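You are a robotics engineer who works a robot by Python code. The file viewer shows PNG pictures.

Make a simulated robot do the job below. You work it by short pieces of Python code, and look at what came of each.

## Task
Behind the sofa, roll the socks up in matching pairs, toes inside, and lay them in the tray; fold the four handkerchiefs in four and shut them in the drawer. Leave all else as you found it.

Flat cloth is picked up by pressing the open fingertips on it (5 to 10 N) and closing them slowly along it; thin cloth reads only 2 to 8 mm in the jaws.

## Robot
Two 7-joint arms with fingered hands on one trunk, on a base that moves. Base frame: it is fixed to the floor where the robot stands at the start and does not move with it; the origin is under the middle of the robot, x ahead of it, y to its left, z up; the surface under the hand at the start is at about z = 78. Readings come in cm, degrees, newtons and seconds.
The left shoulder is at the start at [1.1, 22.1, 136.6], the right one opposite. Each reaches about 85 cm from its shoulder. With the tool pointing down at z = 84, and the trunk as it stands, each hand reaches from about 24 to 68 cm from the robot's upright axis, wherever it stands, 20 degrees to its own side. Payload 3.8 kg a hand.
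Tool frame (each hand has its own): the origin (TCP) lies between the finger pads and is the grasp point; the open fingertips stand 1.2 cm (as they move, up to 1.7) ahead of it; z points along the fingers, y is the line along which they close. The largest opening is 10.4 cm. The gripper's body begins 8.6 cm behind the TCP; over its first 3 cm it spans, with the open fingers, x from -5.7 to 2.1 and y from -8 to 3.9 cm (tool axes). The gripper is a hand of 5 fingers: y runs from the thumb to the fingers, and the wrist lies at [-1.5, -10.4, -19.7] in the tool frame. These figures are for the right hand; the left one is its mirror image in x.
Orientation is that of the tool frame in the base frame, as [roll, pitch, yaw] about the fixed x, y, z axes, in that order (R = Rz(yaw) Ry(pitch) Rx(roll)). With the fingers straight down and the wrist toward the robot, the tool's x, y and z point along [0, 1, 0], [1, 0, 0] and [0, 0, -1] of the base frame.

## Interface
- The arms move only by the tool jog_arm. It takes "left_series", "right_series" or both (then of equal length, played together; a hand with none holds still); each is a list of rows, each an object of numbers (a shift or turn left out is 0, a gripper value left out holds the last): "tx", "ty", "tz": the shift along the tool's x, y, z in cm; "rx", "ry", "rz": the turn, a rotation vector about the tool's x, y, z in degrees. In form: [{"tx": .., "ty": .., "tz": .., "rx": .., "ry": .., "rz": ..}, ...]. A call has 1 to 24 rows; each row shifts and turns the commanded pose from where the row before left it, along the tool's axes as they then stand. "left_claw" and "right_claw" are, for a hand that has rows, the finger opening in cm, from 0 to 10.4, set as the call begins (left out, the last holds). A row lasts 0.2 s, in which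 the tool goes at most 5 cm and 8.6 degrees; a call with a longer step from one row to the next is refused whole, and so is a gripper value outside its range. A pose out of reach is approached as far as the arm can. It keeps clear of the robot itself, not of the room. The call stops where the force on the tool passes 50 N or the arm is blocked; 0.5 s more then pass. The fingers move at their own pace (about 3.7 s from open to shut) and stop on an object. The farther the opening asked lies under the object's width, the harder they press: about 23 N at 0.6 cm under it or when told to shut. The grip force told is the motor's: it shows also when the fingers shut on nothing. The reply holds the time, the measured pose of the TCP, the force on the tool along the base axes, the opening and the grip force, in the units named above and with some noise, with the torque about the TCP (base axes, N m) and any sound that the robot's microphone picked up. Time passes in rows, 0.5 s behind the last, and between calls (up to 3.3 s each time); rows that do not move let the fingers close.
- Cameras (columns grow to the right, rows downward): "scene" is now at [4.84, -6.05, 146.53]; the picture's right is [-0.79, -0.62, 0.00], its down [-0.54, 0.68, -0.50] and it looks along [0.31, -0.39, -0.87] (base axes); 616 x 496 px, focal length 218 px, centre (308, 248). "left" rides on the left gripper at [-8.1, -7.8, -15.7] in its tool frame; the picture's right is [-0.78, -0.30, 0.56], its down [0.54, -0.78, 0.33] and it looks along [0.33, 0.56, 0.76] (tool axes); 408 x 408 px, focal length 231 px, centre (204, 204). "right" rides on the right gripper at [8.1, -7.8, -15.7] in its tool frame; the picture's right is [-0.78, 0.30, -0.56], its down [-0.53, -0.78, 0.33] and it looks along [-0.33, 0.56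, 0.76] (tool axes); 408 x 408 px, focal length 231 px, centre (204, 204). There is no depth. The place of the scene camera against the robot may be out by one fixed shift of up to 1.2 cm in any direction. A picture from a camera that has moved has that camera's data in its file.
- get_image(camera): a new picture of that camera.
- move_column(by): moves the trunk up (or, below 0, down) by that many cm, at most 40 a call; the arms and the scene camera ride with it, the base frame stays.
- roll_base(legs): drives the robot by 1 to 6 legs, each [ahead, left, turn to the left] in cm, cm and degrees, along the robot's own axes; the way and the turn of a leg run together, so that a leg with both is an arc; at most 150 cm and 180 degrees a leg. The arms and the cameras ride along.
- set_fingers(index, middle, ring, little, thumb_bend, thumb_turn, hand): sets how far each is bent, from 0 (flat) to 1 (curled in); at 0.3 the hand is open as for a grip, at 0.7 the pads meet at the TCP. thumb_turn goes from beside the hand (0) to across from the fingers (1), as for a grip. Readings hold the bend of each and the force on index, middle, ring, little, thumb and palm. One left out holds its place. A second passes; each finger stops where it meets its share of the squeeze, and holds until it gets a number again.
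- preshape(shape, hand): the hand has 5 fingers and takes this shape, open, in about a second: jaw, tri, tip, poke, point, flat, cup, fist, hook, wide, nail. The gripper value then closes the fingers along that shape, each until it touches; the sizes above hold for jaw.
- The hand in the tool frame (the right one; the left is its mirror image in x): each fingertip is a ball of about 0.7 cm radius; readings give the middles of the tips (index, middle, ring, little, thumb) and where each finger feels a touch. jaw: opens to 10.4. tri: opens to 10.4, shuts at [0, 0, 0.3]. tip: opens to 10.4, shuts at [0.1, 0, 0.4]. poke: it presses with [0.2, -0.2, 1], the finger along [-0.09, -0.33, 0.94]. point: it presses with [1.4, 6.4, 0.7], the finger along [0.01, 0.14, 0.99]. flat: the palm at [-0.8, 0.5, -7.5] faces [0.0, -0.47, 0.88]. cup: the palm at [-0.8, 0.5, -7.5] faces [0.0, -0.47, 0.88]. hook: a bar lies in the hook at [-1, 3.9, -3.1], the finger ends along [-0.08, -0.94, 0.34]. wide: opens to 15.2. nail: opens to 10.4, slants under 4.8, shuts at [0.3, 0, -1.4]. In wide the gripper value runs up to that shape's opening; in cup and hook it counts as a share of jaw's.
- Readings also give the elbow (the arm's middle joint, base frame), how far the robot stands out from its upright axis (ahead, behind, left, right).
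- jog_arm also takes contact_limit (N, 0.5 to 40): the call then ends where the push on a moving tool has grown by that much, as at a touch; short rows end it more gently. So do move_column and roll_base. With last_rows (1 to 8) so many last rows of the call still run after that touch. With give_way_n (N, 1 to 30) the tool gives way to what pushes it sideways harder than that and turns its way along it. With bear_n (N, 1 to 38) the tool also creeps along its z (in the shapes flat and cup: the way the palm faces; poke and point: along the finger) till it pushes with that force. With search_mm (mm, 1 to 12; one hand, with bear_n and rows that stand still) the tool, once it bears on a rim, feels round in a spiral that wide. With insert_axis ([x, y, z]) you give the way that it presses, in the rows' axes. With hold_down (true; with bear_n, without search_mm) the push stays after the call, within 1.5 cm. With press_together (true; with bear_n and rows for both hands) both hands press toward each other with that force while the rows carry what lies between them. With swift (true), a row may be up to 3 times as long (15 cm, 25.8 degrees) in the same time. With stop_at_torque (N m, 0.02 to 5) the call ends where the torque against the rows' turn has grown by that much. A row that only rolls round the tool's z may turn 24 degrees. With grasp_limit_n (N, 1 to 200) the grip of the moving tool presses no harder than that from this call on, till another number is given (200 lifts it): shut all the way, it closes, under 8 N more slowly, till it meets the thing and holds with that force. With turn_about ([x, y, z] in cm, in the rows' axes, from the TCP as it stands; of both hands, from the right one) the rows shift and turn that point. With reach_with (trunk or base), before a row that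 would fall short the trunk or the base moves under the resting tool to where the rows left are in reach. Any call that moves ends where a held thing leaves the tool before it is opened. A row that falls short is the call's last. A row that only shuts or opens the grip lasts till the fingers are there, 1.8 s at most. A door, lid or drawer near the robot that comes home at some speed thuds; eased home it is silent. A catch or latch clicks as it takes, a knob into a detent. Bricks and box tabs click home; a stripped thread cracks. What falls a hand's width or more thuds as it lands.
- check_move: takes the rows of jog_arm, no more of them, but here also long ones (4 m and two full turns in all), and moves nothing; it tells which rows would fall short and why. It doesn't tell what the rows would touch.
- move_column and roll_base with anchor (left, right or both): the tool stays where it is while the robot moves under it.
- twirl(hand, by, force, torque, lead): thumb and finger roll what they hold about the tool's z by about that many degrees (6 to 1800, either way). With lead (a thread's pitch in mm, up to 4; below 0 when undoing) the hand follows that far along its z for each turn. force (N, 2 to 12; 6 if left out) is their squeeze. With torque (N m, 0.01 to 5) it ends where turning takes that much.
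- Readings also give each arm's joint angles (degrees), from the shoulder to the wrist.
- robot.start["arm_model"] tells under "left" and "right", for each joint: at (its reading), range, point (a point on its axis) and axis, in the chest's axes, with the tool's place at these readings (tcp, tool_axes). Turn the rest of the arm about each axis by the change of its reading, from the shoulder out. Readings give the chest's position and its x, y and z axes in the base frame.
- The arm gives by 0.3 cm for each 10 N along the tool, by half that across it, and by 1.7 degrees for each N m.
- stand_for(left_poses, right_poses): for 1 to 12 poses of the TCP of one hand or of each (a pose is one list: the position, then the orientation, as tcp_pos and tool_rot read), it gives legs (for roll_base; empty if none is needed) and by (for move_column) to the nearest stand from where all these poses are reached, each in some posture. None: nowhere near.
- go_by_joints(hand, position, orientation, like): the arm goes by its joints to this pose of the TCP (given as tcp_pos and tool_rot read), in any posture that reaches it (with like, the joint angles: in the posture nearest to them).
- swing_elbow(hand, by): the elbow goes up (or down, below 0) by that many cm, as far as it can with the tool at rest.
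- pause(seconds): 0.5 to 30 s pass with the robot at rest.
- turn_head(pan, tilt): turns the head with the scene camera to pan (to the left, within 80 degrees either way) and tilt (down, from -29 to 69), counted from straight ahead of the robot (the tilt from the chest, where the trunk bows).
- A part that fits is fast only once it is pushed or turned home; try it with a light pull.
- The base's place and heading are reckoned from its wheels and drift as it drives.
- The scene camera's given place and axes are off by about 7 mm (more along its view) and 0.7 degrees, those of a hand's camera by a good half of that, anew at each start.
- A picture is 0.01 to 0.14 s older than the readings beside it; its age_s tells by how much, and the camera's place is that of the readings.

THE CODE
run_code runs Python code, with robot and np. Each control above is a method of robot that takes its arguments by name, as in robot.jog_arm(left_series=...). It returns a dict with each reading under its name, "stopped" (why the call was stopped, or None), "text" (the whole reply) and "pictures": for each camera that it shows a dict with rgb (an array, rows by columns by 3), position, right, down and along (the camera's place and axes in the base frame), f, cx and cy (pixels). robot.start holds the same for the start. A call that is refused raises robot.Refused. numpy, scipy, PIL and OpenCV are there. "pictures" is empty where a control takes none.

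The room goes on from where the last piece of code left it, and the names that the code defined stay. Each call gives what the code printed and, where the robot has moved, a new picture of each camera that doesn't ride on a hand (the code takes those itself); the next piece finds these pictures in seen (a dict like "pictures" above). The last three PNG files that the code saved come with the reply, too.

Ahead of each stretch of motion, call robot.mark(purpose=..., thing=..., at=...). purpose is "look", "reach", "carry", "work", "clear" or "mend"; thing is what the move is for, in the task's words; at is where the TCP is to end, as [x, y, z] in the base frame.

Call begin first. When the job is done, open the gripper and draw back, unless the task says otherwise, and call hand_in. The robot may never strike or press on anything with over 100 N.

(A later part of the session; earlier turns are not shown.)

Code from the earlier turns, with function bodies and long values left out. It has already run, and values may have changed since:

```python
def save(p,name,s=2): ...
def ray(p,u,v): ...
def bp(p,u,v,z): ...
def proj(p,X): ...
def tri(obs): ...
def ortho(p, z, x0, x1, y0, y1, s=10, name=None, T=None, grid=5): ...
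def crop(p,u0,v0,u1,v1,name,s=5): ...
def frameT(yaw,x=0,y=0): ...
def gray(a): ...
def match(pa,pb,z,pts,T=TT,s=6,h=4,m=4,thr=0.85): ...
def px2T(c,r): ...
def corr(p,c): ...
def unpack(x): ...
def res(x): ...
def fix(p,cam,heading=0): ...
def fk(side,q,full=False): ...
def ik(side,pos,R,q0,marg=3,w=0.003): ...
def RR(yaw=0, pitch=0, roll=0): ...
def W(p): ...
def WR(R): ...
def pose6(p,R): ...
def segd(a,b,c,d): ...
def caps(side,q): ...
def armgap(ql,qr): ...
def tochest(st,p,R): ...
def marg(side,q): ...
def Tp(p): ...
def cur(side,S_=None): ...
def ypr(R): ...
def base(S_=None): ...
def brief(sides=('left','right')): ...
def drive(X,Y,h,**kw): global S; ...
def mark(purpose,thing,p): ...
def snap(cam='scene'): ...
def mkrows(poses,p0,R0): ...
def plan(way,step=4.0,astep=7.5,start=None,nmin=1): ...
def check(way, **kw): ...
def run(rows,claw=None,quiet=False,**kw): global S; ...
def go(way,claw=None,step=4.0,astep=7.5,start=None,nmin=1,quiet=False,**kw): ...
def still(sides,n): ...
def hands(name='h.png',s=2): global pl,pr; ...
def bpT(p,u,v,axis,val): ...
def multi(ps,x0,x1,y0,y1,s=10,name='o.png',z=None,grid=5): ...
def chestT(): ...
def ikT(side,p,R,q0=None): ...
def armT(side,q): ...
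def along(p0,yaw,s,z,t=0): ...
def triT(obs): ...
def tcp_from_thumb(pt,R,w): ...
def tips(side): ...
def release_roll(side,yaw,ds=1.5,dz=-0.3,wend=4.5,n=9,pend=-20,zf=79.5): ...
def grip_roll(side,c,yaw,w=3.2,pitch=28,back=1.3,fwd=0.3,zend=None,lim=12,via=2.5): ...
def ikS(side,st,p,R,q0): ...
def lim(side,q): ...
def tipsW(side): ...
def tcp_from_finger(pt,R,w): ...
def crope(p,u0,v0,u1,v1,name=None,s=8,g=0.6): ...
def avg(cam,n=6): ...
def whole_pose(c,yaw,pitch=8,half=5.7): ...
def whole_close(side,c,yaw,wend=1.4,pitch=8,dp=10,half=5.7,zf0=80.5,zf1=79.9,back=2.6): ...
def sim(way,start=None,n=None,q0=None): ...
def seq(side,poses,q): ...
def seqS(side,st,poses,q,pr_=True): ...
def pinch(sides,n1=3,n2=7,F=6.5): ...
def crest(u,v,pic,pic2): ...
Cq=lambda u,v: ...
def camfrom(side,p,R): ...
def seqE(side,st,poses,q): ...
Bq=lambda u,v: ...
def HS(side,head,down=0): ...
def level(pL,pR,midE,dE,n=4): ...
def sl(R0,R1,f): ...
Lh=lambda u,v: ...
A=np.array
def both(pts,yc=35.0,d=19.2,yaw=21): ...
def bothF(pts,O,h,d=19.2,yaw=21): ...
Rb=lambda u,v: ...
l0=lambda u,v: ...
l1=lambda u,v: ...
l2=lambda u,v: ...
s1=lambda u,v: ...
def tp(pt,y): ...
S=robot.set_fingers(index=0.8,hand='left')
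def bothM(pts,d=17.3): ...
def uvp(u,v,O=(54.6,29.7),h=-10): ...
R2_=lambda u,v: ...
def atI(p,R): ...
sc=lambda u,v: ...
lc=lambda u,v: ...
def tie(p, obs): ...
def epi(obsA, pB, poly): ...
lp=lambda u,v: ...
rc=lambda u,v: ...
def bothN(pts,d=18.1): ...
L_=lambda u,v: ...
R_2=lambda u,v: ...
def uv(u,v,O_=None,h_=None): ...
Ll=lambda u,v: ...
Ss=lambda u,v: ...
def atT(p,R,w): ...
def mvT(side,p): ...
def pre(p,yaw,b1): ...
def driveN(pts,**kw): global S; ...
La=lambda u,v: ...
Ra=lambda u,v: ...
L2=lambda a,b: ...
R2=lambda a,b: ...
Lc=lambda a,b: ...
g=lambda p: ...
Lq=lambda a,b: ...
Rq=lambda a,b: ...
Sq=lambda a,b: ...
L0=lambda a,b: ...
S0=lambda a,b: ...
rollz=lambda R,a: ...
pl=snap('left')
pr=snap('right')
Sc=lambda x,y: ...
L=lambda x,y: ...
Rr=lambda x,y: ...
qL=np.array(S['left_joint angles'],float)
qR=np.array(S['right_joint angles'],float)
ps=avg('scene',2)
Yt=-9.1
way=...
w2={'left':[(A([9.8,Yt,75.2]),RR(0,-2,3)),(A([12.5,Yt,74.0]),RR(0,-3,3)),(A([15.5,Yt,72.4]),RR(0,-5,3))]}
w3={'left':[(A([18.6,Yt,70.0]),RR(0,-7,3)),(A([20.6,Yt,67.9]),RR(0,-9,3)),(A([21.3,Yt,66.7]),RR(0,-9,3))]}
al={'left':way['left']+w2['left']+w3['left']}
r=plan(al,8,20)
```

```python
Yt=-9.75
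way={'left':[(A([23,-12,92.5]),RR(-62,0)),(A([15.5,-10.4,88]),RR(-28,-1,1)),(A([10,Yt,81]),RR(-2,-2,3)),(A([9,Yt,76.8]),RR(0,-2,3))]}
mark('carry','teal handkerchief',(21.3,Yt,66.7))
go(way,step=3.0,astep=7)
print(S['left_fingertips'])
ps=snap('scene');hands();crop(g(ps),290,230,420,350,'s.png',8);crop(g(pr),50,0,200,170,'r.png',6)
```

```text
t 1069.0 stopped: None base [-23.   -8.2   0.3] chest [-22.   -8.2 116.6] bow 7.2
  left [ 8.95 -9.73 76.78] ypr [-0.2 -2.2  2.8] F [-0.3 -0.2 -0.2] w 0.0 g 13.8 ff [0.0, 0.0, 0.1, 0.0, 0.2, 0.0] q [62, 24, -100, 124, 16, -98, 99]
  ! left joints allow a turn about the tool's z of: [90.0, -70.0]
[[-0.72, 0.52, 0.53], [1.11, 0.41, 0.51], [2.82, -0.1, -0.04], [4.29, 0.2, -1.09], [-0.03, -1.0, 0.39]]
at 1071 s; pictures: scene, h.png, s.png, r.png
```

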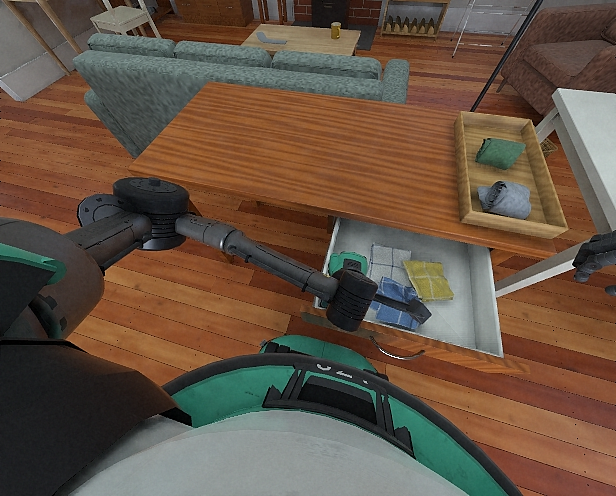

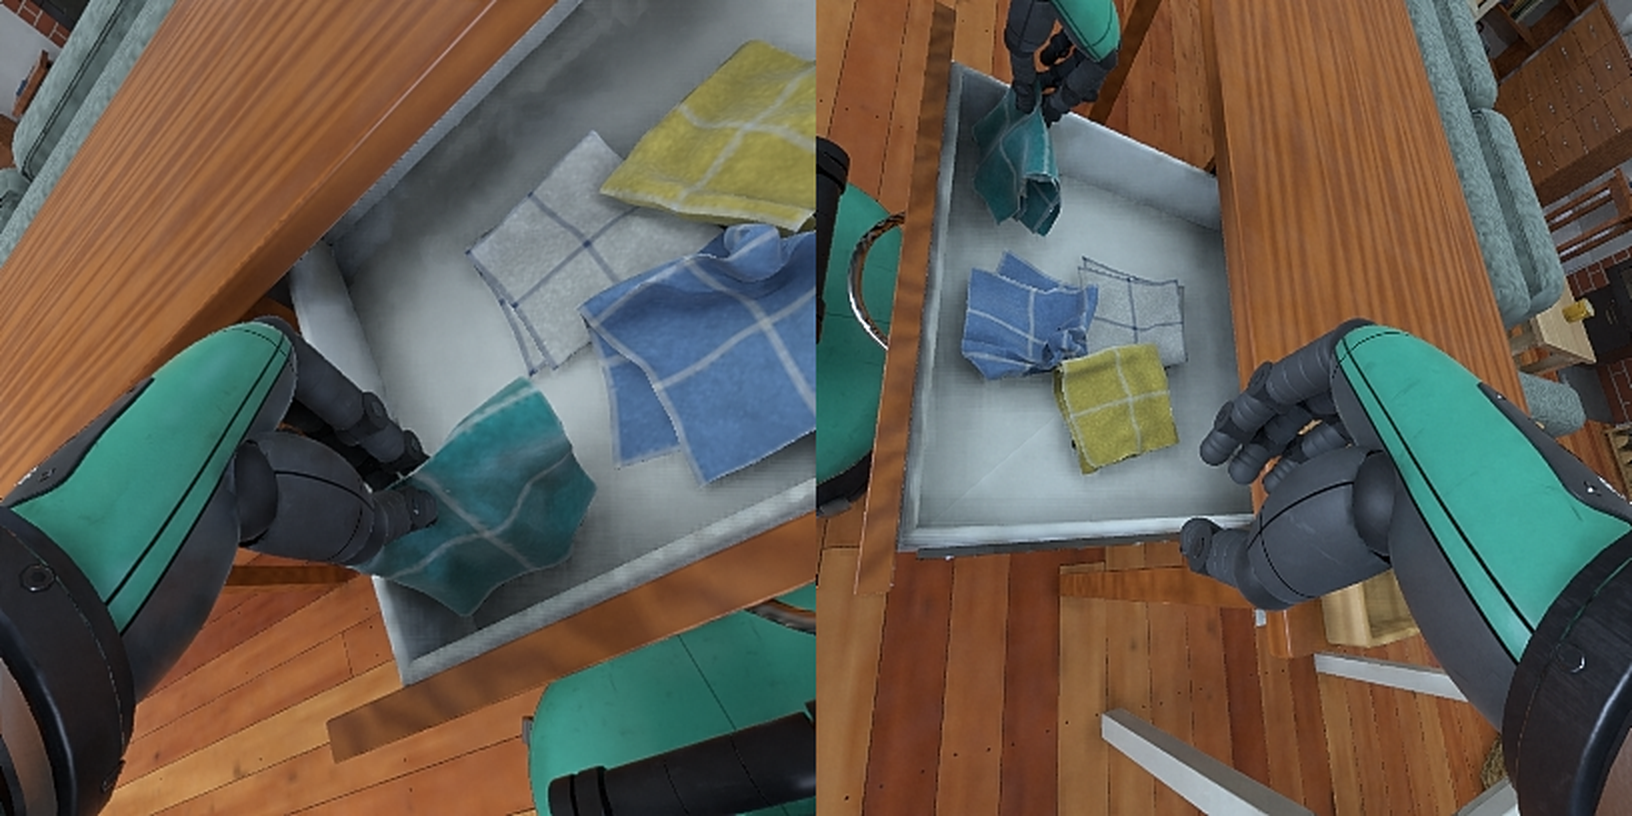

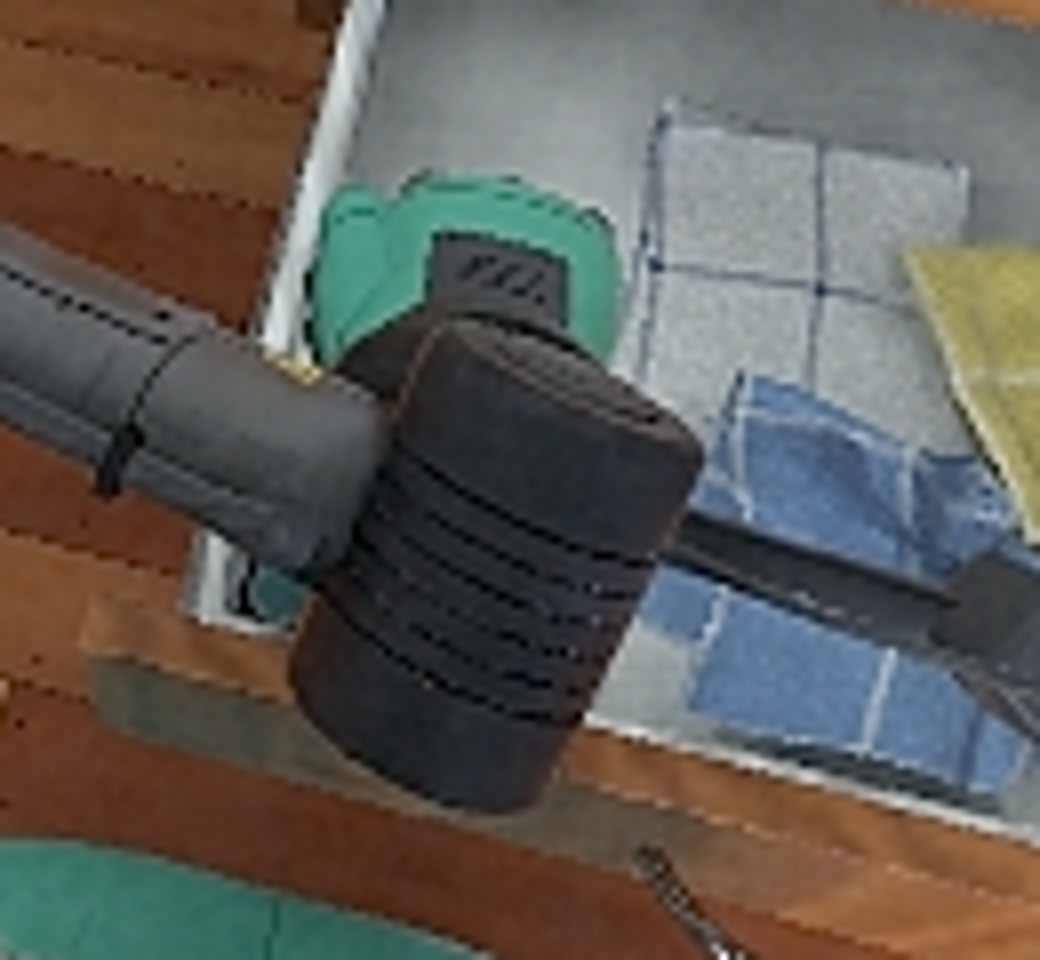

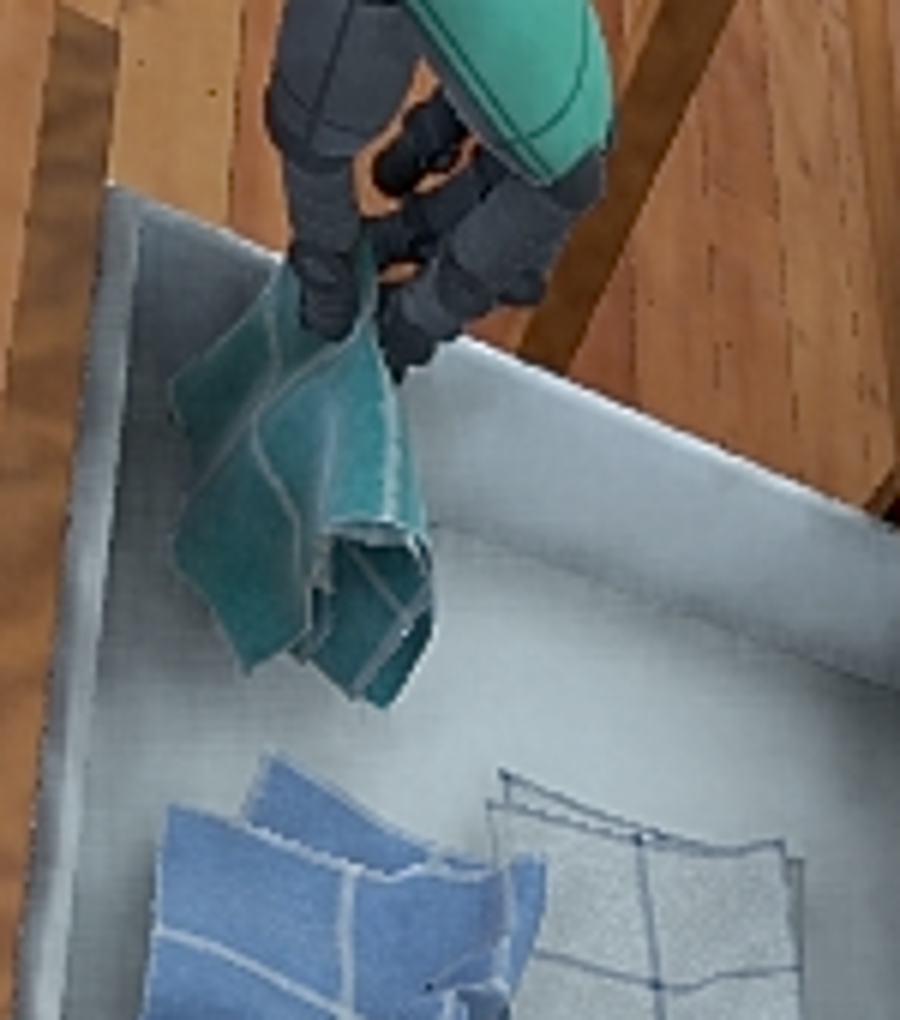

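```python
w2={'left':[(A([9.8,Yt,75.1]),RR(0,-2,3)),(A([12.5,Yt,73.9]),RR(0,-3,4)),(A([15.8,Yt,72.2]),RR(0,-5,5))]}
go(w2,step=1.0,astep=5)
ps=snap('scene');hands();crop(g(pl),150,170,330,350,'l.png',5);crop(g(pr),70,20,220,170,'r.png',6)
```

```text
t 1077.3 stopped: None base [-23.   -8.2   0.3] chest [-22.   -8.2 116.6] bow 7.2
  left [15.86 -9.67 72.17] ypr [ 0.3 -4.8  5.2] F [-0.3 -0.1  0. ] w 0.0 g 13.8 ff [0.0, 0.0, 0.0, 0.0, 0.1, 0.0] q [62, 22, -98, 107, 20, -87, 92]
  ! left joints allow a turn about the tool's z of: [230.0, -100.0]
at 1079 s; pictures: scene, h.png, l.png, r.png
```

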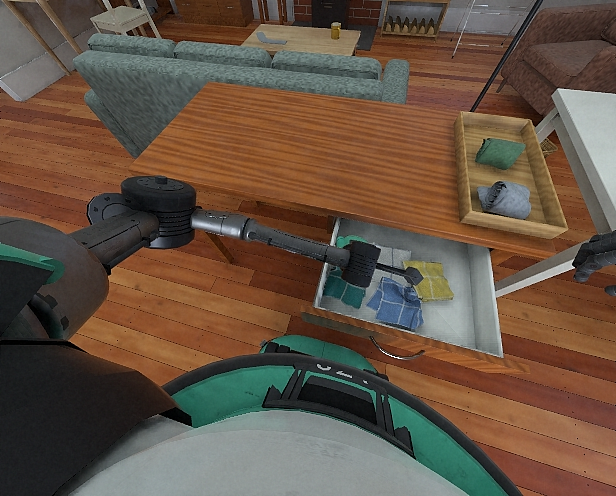

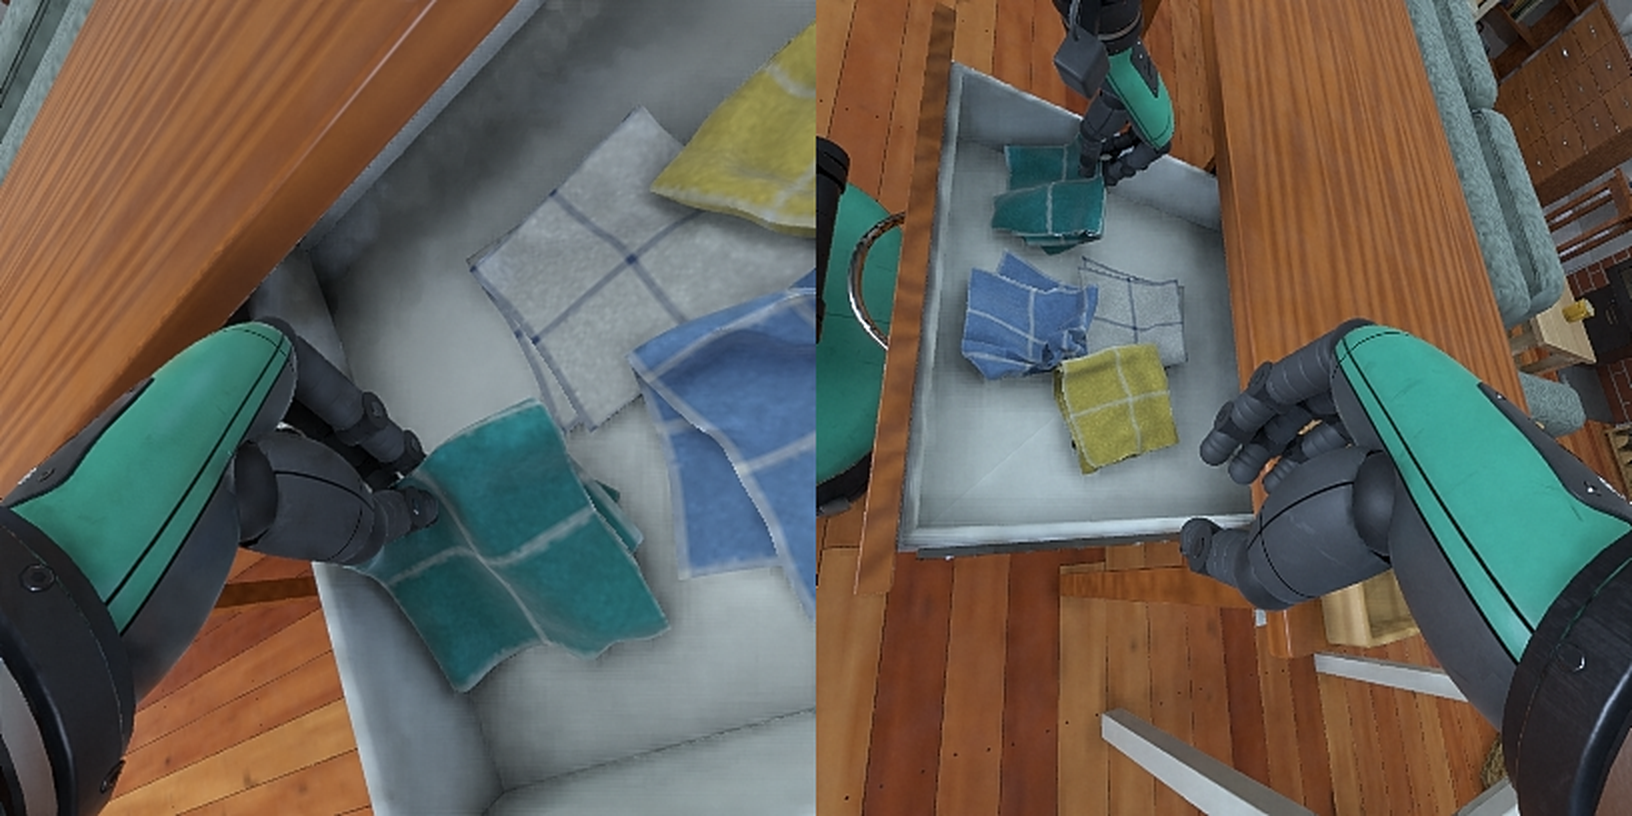

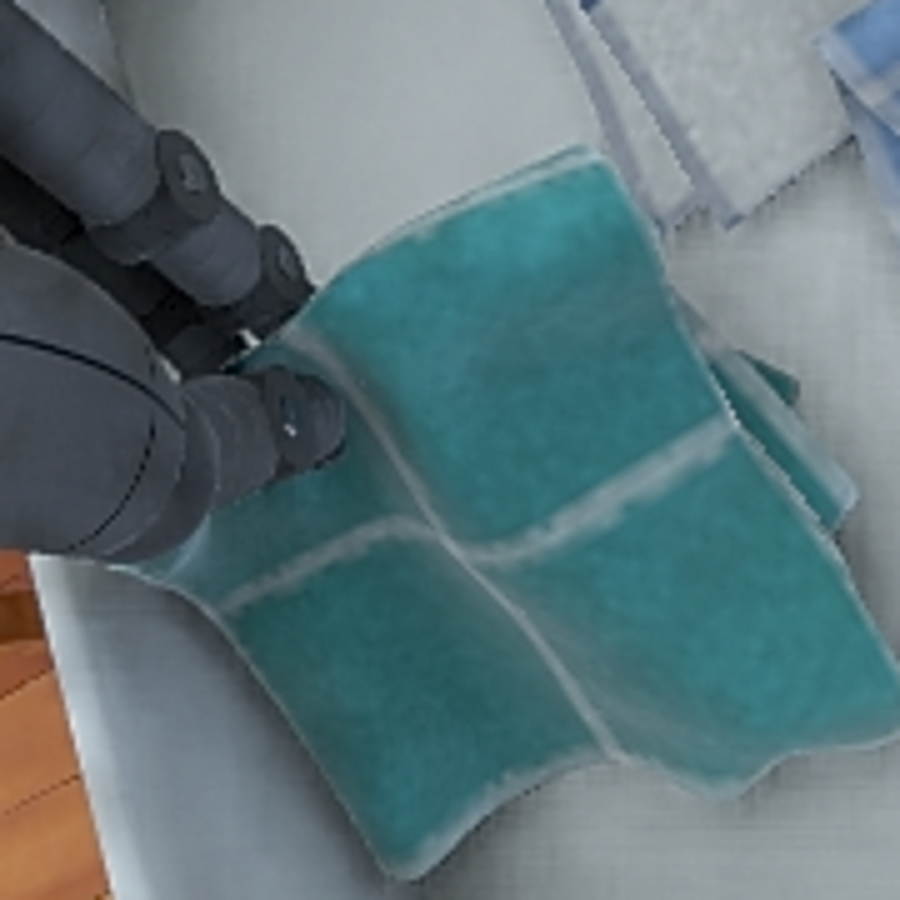

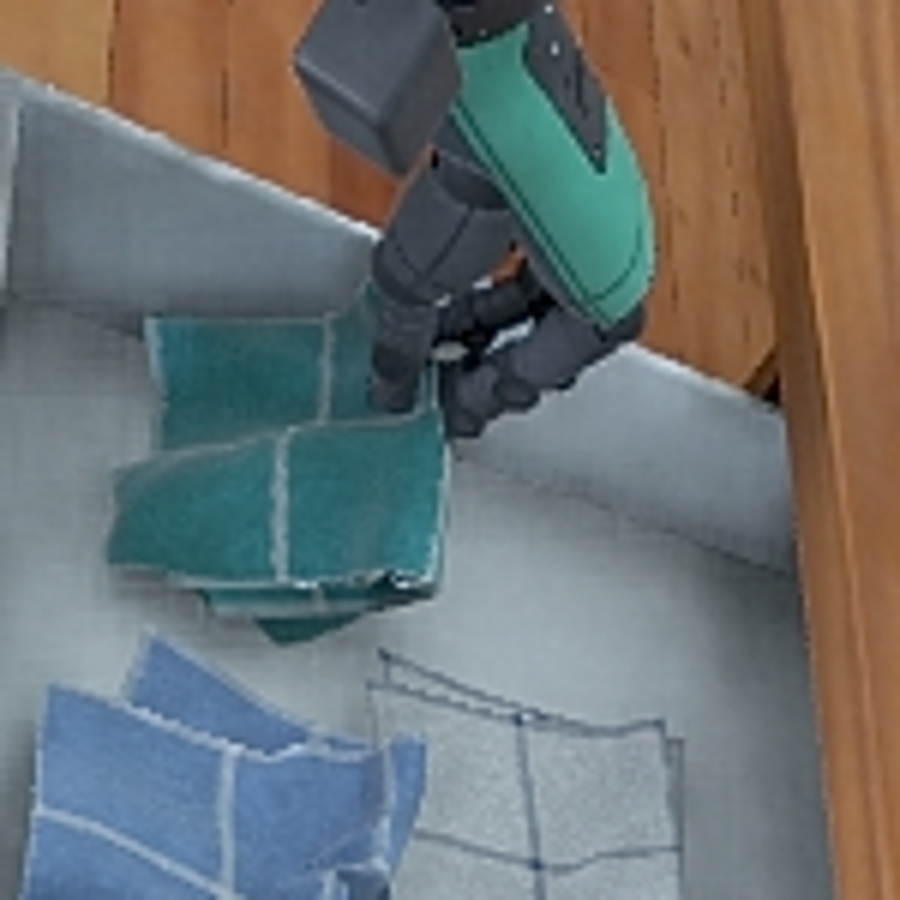

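```python
pr=avg('right',3);pl=avg('left',3)
gg=lambda p:dict(p,rgb=255*(np.clip(p['rgb'],0,255)/255)**0.6)
crop(gg(pr),82,85,152,135,'r.png',15);crop(gg(pl),275,210,345,330,'l.png',9)
R_=lambda x,y:(pr,70+x/6,20+y/6);L=lambda x,y:(pl,150+x/5,170+y/5)
for k,v in {'low':[R_(275,640),L(800,385)],'3rd':[R_(215,612),L(860,495)],'top':[R_(110,563),L(918,725)],'far':[R_(148,320),L(400,880)]}.items(): print(k,triT(v))
```

```text
low (array([ 12.2 , -15.77,  65.59]), np.float64(5.3))
3rd (array([ 10.15, -15.64,  65.93]), np.float64(6.4))
top (array([  6.86, -14.23,  64.96]), np.float64(6.5))
far (array([ 7.49, -3.51, 64.97]), np.float64(6.8))
at 1082 s; pictures: r.png, l.png
```

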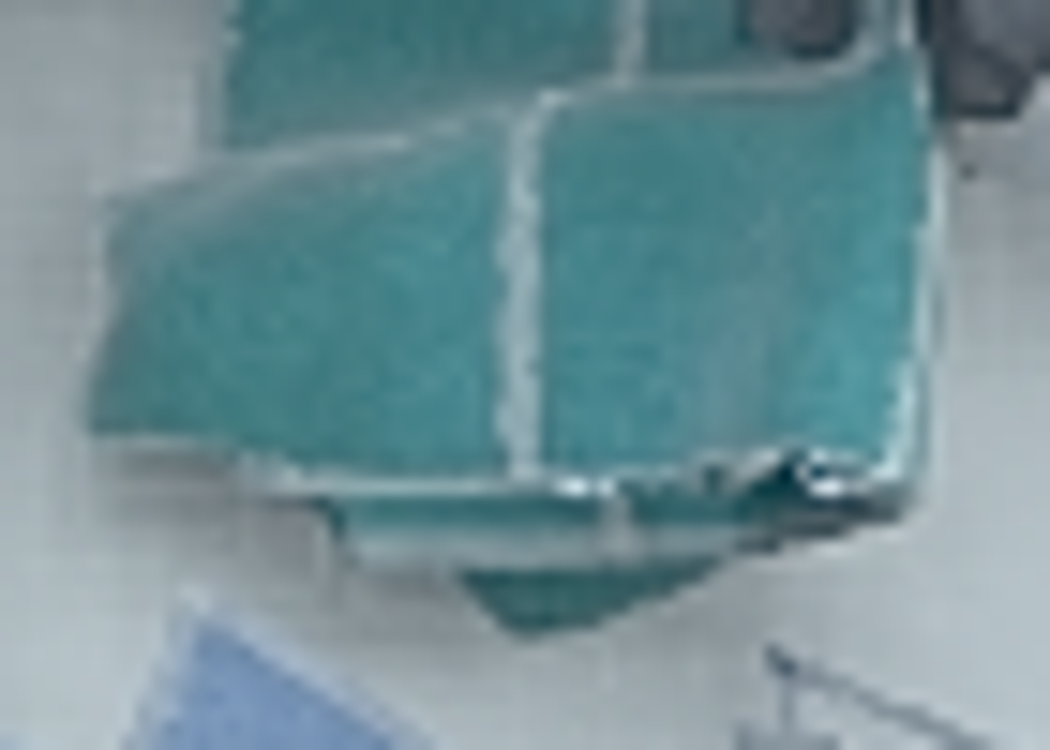

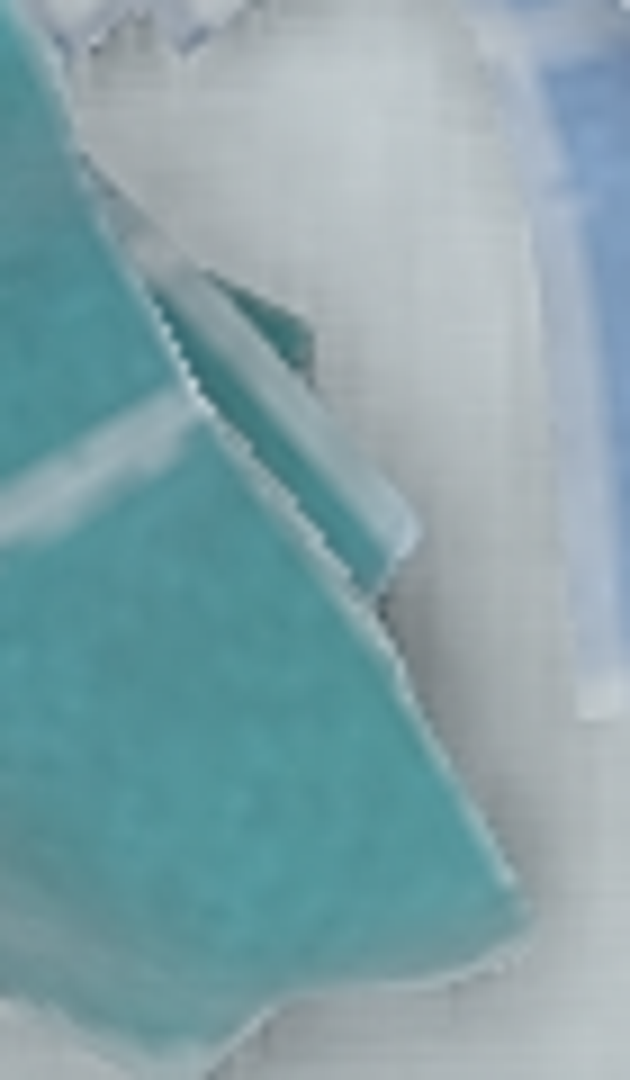

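```python
go({'left':[(A([17.6,Yt,73.2]),RR(0,-10,5)),(A([19.8,Yt,73.7]),RR(0,-15,5))]},step=1.0,astep=4)
pr=avg('right',2);pl=avg('left',2)
crop(gg(pr),92,70,182,145,'r.png',12);crop(gg(pl),190,170,350,350,'l.png',6)
```

```text
t 1083.8 stopped: None base [-23.   -8.2   0.3] chest [-22.   -8.2 116.6] bow 7.2
  left [19.79 -9.81 73.82] ypr [ -0.3 -15.    4.8] F [-0.4 -0.3  0.1] w 0.0 g 13.9 ff [0.0, 0.1, 0.0, 0.0, 0.0, 0.0] q [66, 20, -91, 97, 37, -83, 80]
  ! left joints allow a turn about the tool's z of: [150.0, -100.0]
at 1087 s; pictures: scene, r.png, l.png
```

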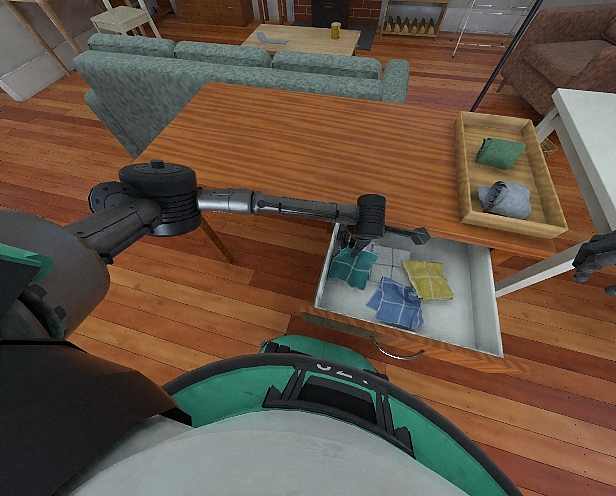

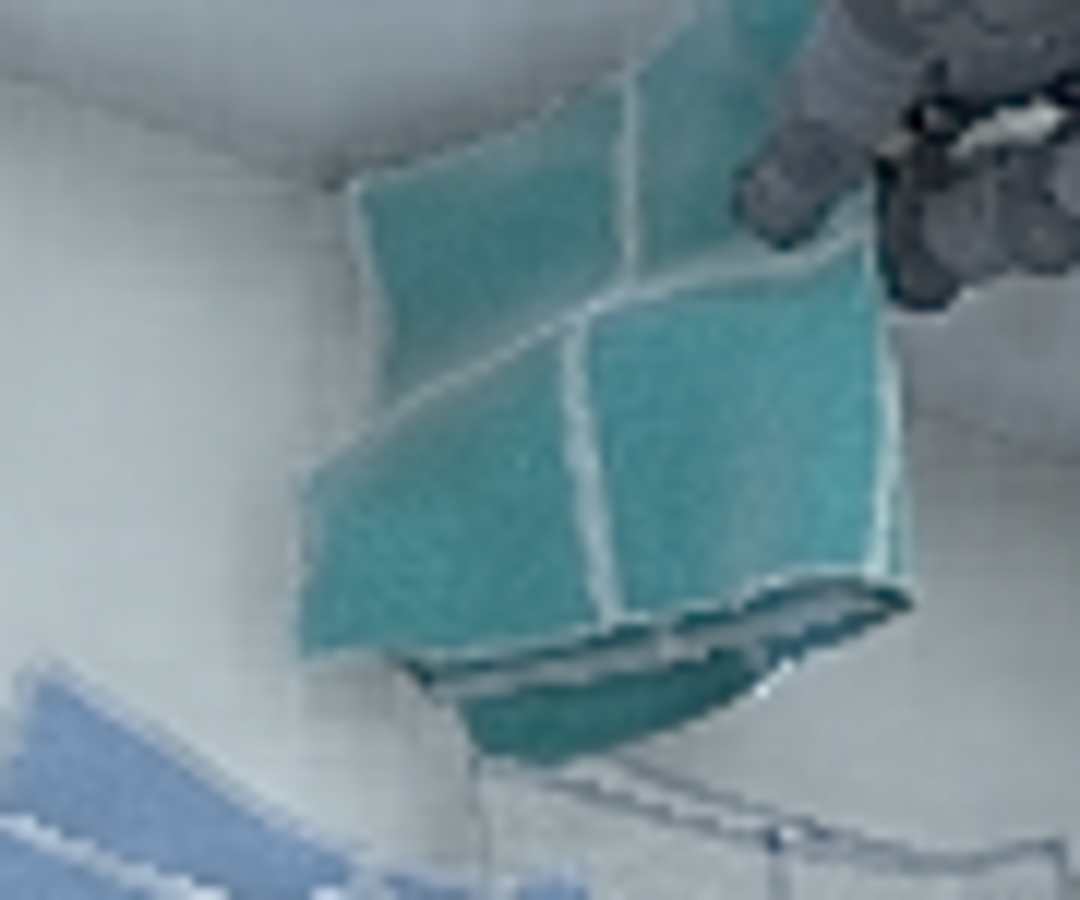

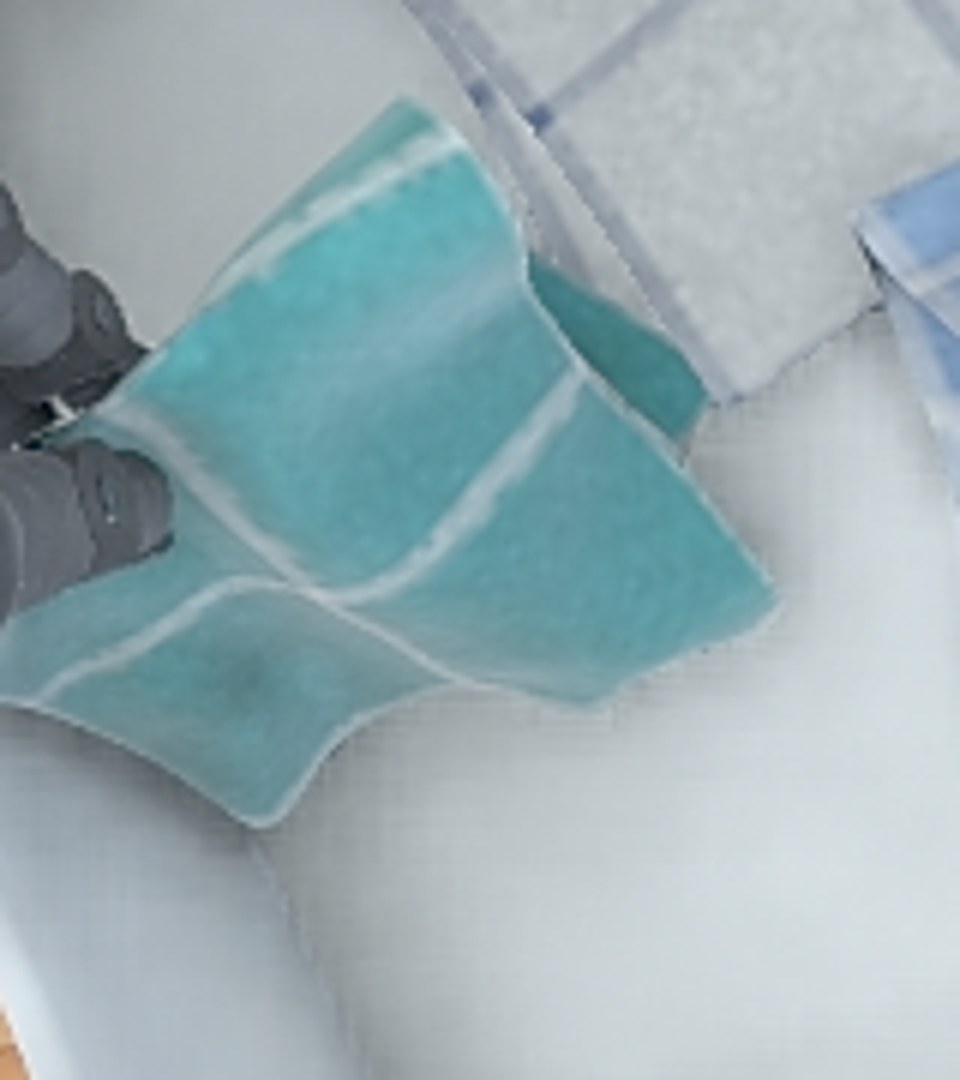

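```python
go({'left':[(A([21.6,Yt,72.0]),RR(0,-10,5)),(A([22.9,Yt,69.8]),RR(0,-6,5)),(A([23.6,Yt,68.0]),RR(0,-3,5)),(A([23.8,Yt,66.9]),RR(0,-3,5))]},step=1.0,astep=4,contact_limit=5)
pr=avg('right',2);pl=avg('left',2);ps=snap('scene')
crop(gg(pr),100,70,210,160,'r.png',10);crop(gg(pl),160,170,380,390,'l.png',5)
multi([ps,pl,pr],0,32,-32,0,s=16,name='o.png',z=64.8)
```

```text
t 1094.2 stopped: None base [-23.   -8.2   0.3] chest [-22.1  -8.2 116.6] bow 7.2
  left [23.79 -9.62 66.82] ypr [ 0.3 -3.1  5.2] F [-0.3 -0.1  0.3] w 0.0 g 13.5 ff [0.1, 0.1, 0.0, 0.0, 0.0, 0.0] q [61, 16, -97, 85, 20, -72, 87]
  ! left joints allow a turn about the tool's z of: [60.0, -80.0]
at 1098 s; pictures: scene, r.png, l.png, o.png
```

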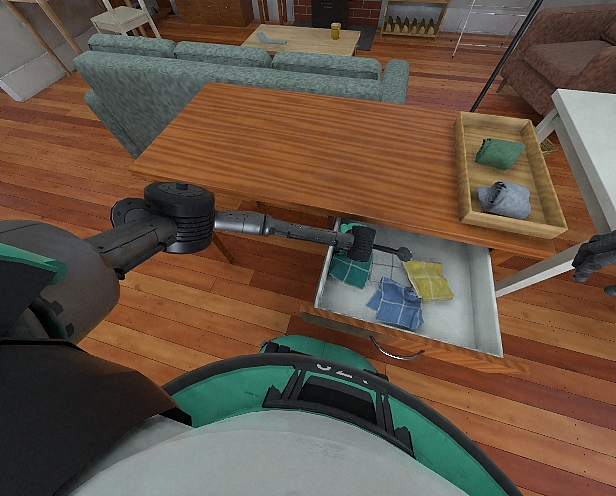

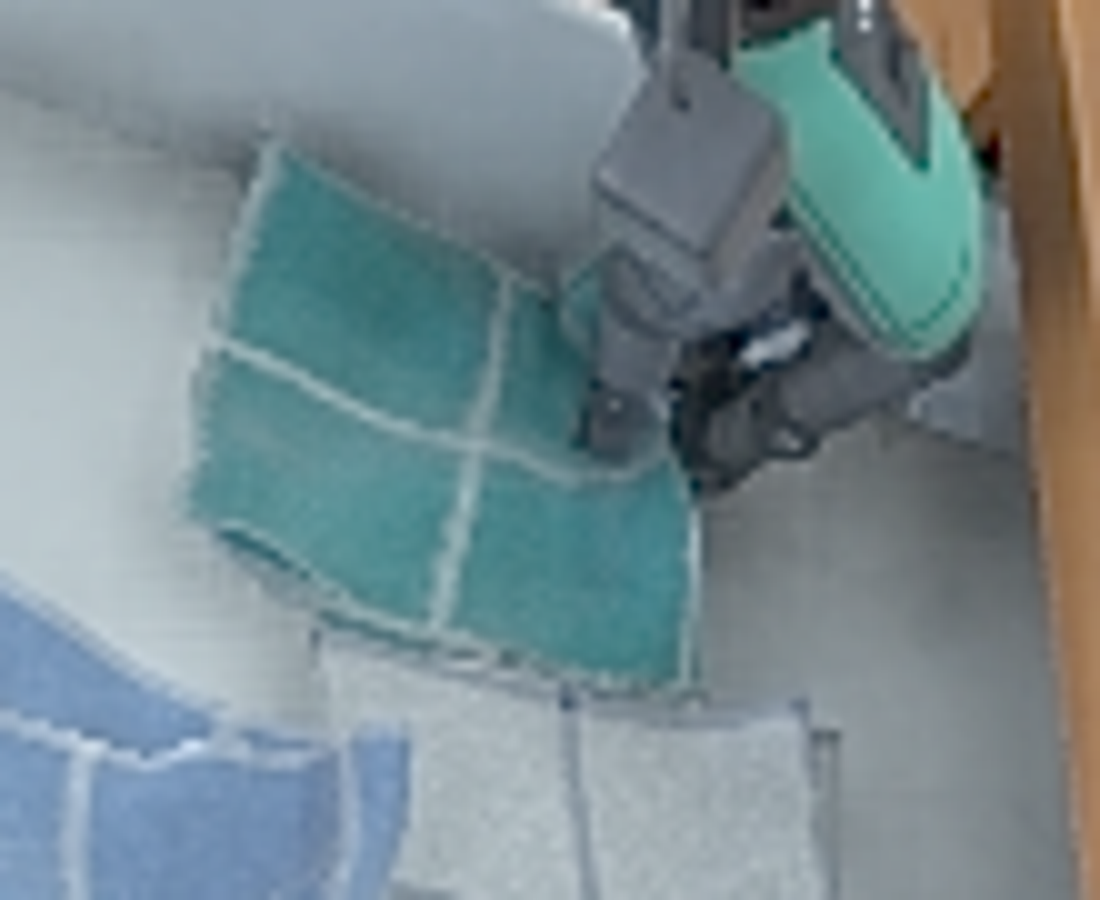

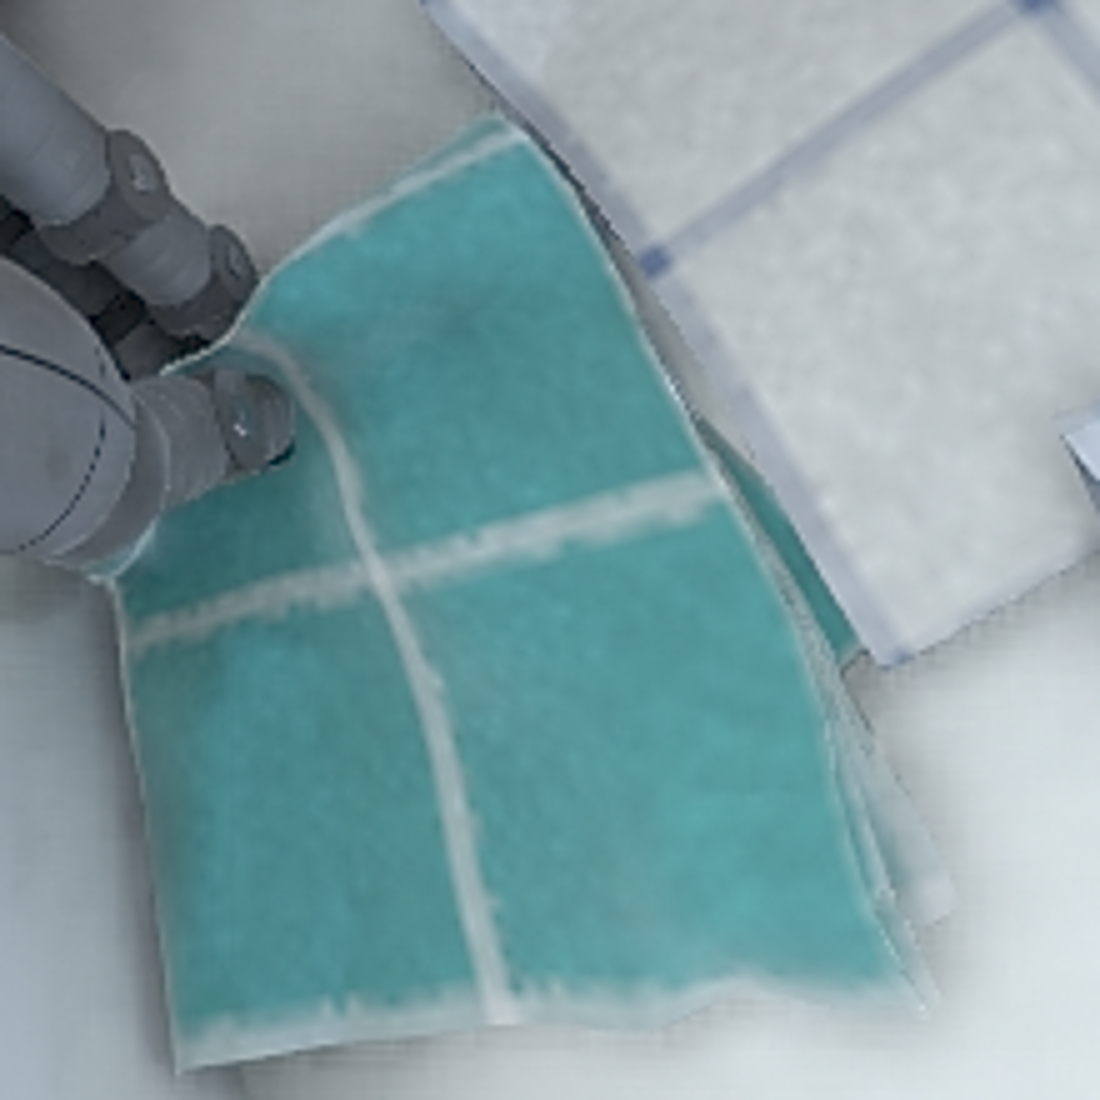

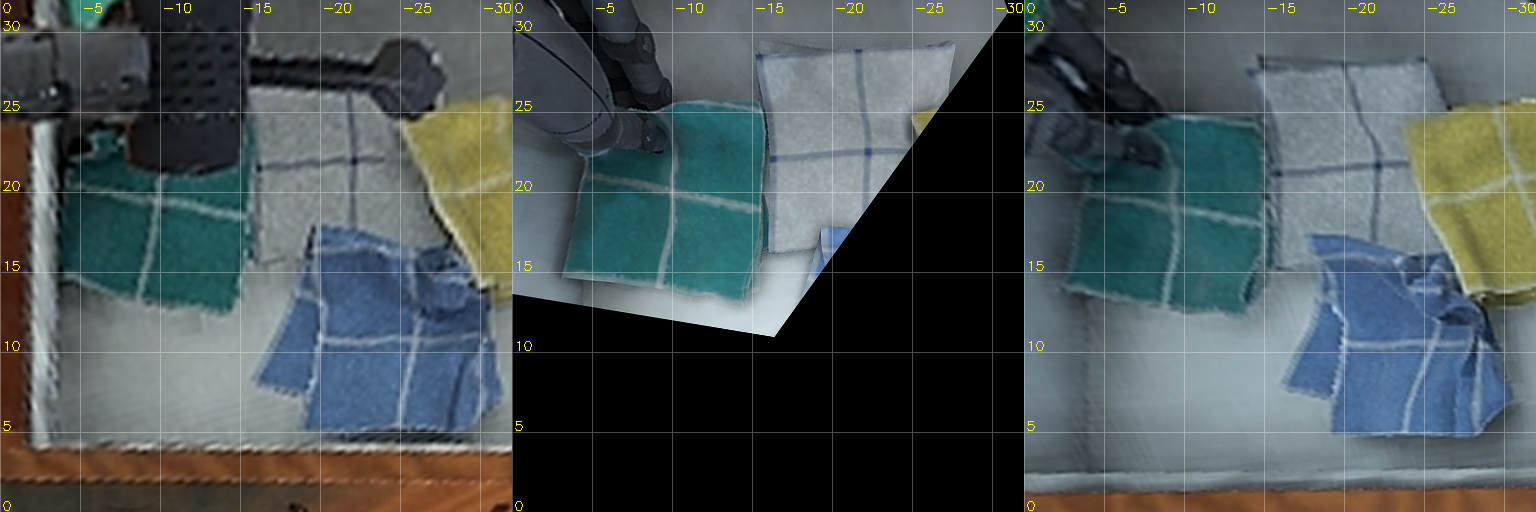

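```python
mark('clear','teal handkerchief',(21,-10,76))
go({'left':[(A([24.4,Yt,67.0]),RR(0,3,5))]},claw={'left':2.2},nmin=4,step=1.0,astep=4)
pr=avg('right',2);pl=avg('left',2)
crop(gg(pr),100,70,210,160,'r.png',10);crop(gg(pl),130,170,350,390,'l.png',5)
print(tips('left').round(1))
```

```text
t 1099.6 stopped: None base [-23.   -8.2   0.3] chest [-22.1  -8.2 116.6] bow 7.2
  left [24.37 -9.87 67.02] ypr [-0.2  3.1  4.8] F [-0.2 -0.5  0.1] w 2.36 g 0.1 ff [0.0, 0.0, 0.0, 0.1, 0.0, 0.0] q [60, 16, -99, 86, 12, -72, 91]
  ! left joints allow a turn about the tool's z of: [60.0, -80.0]
[[ 26.2 -10.4  66.7]
 [ 26.3  -8.8  66.8]
 [ 26.1  -7.1  67.3]
 [ 26.5  -5.8  68.6]
 [ 22.4  -9.8  66.6]]
at 1100 s; pictures: scene, r.png, l.png
```

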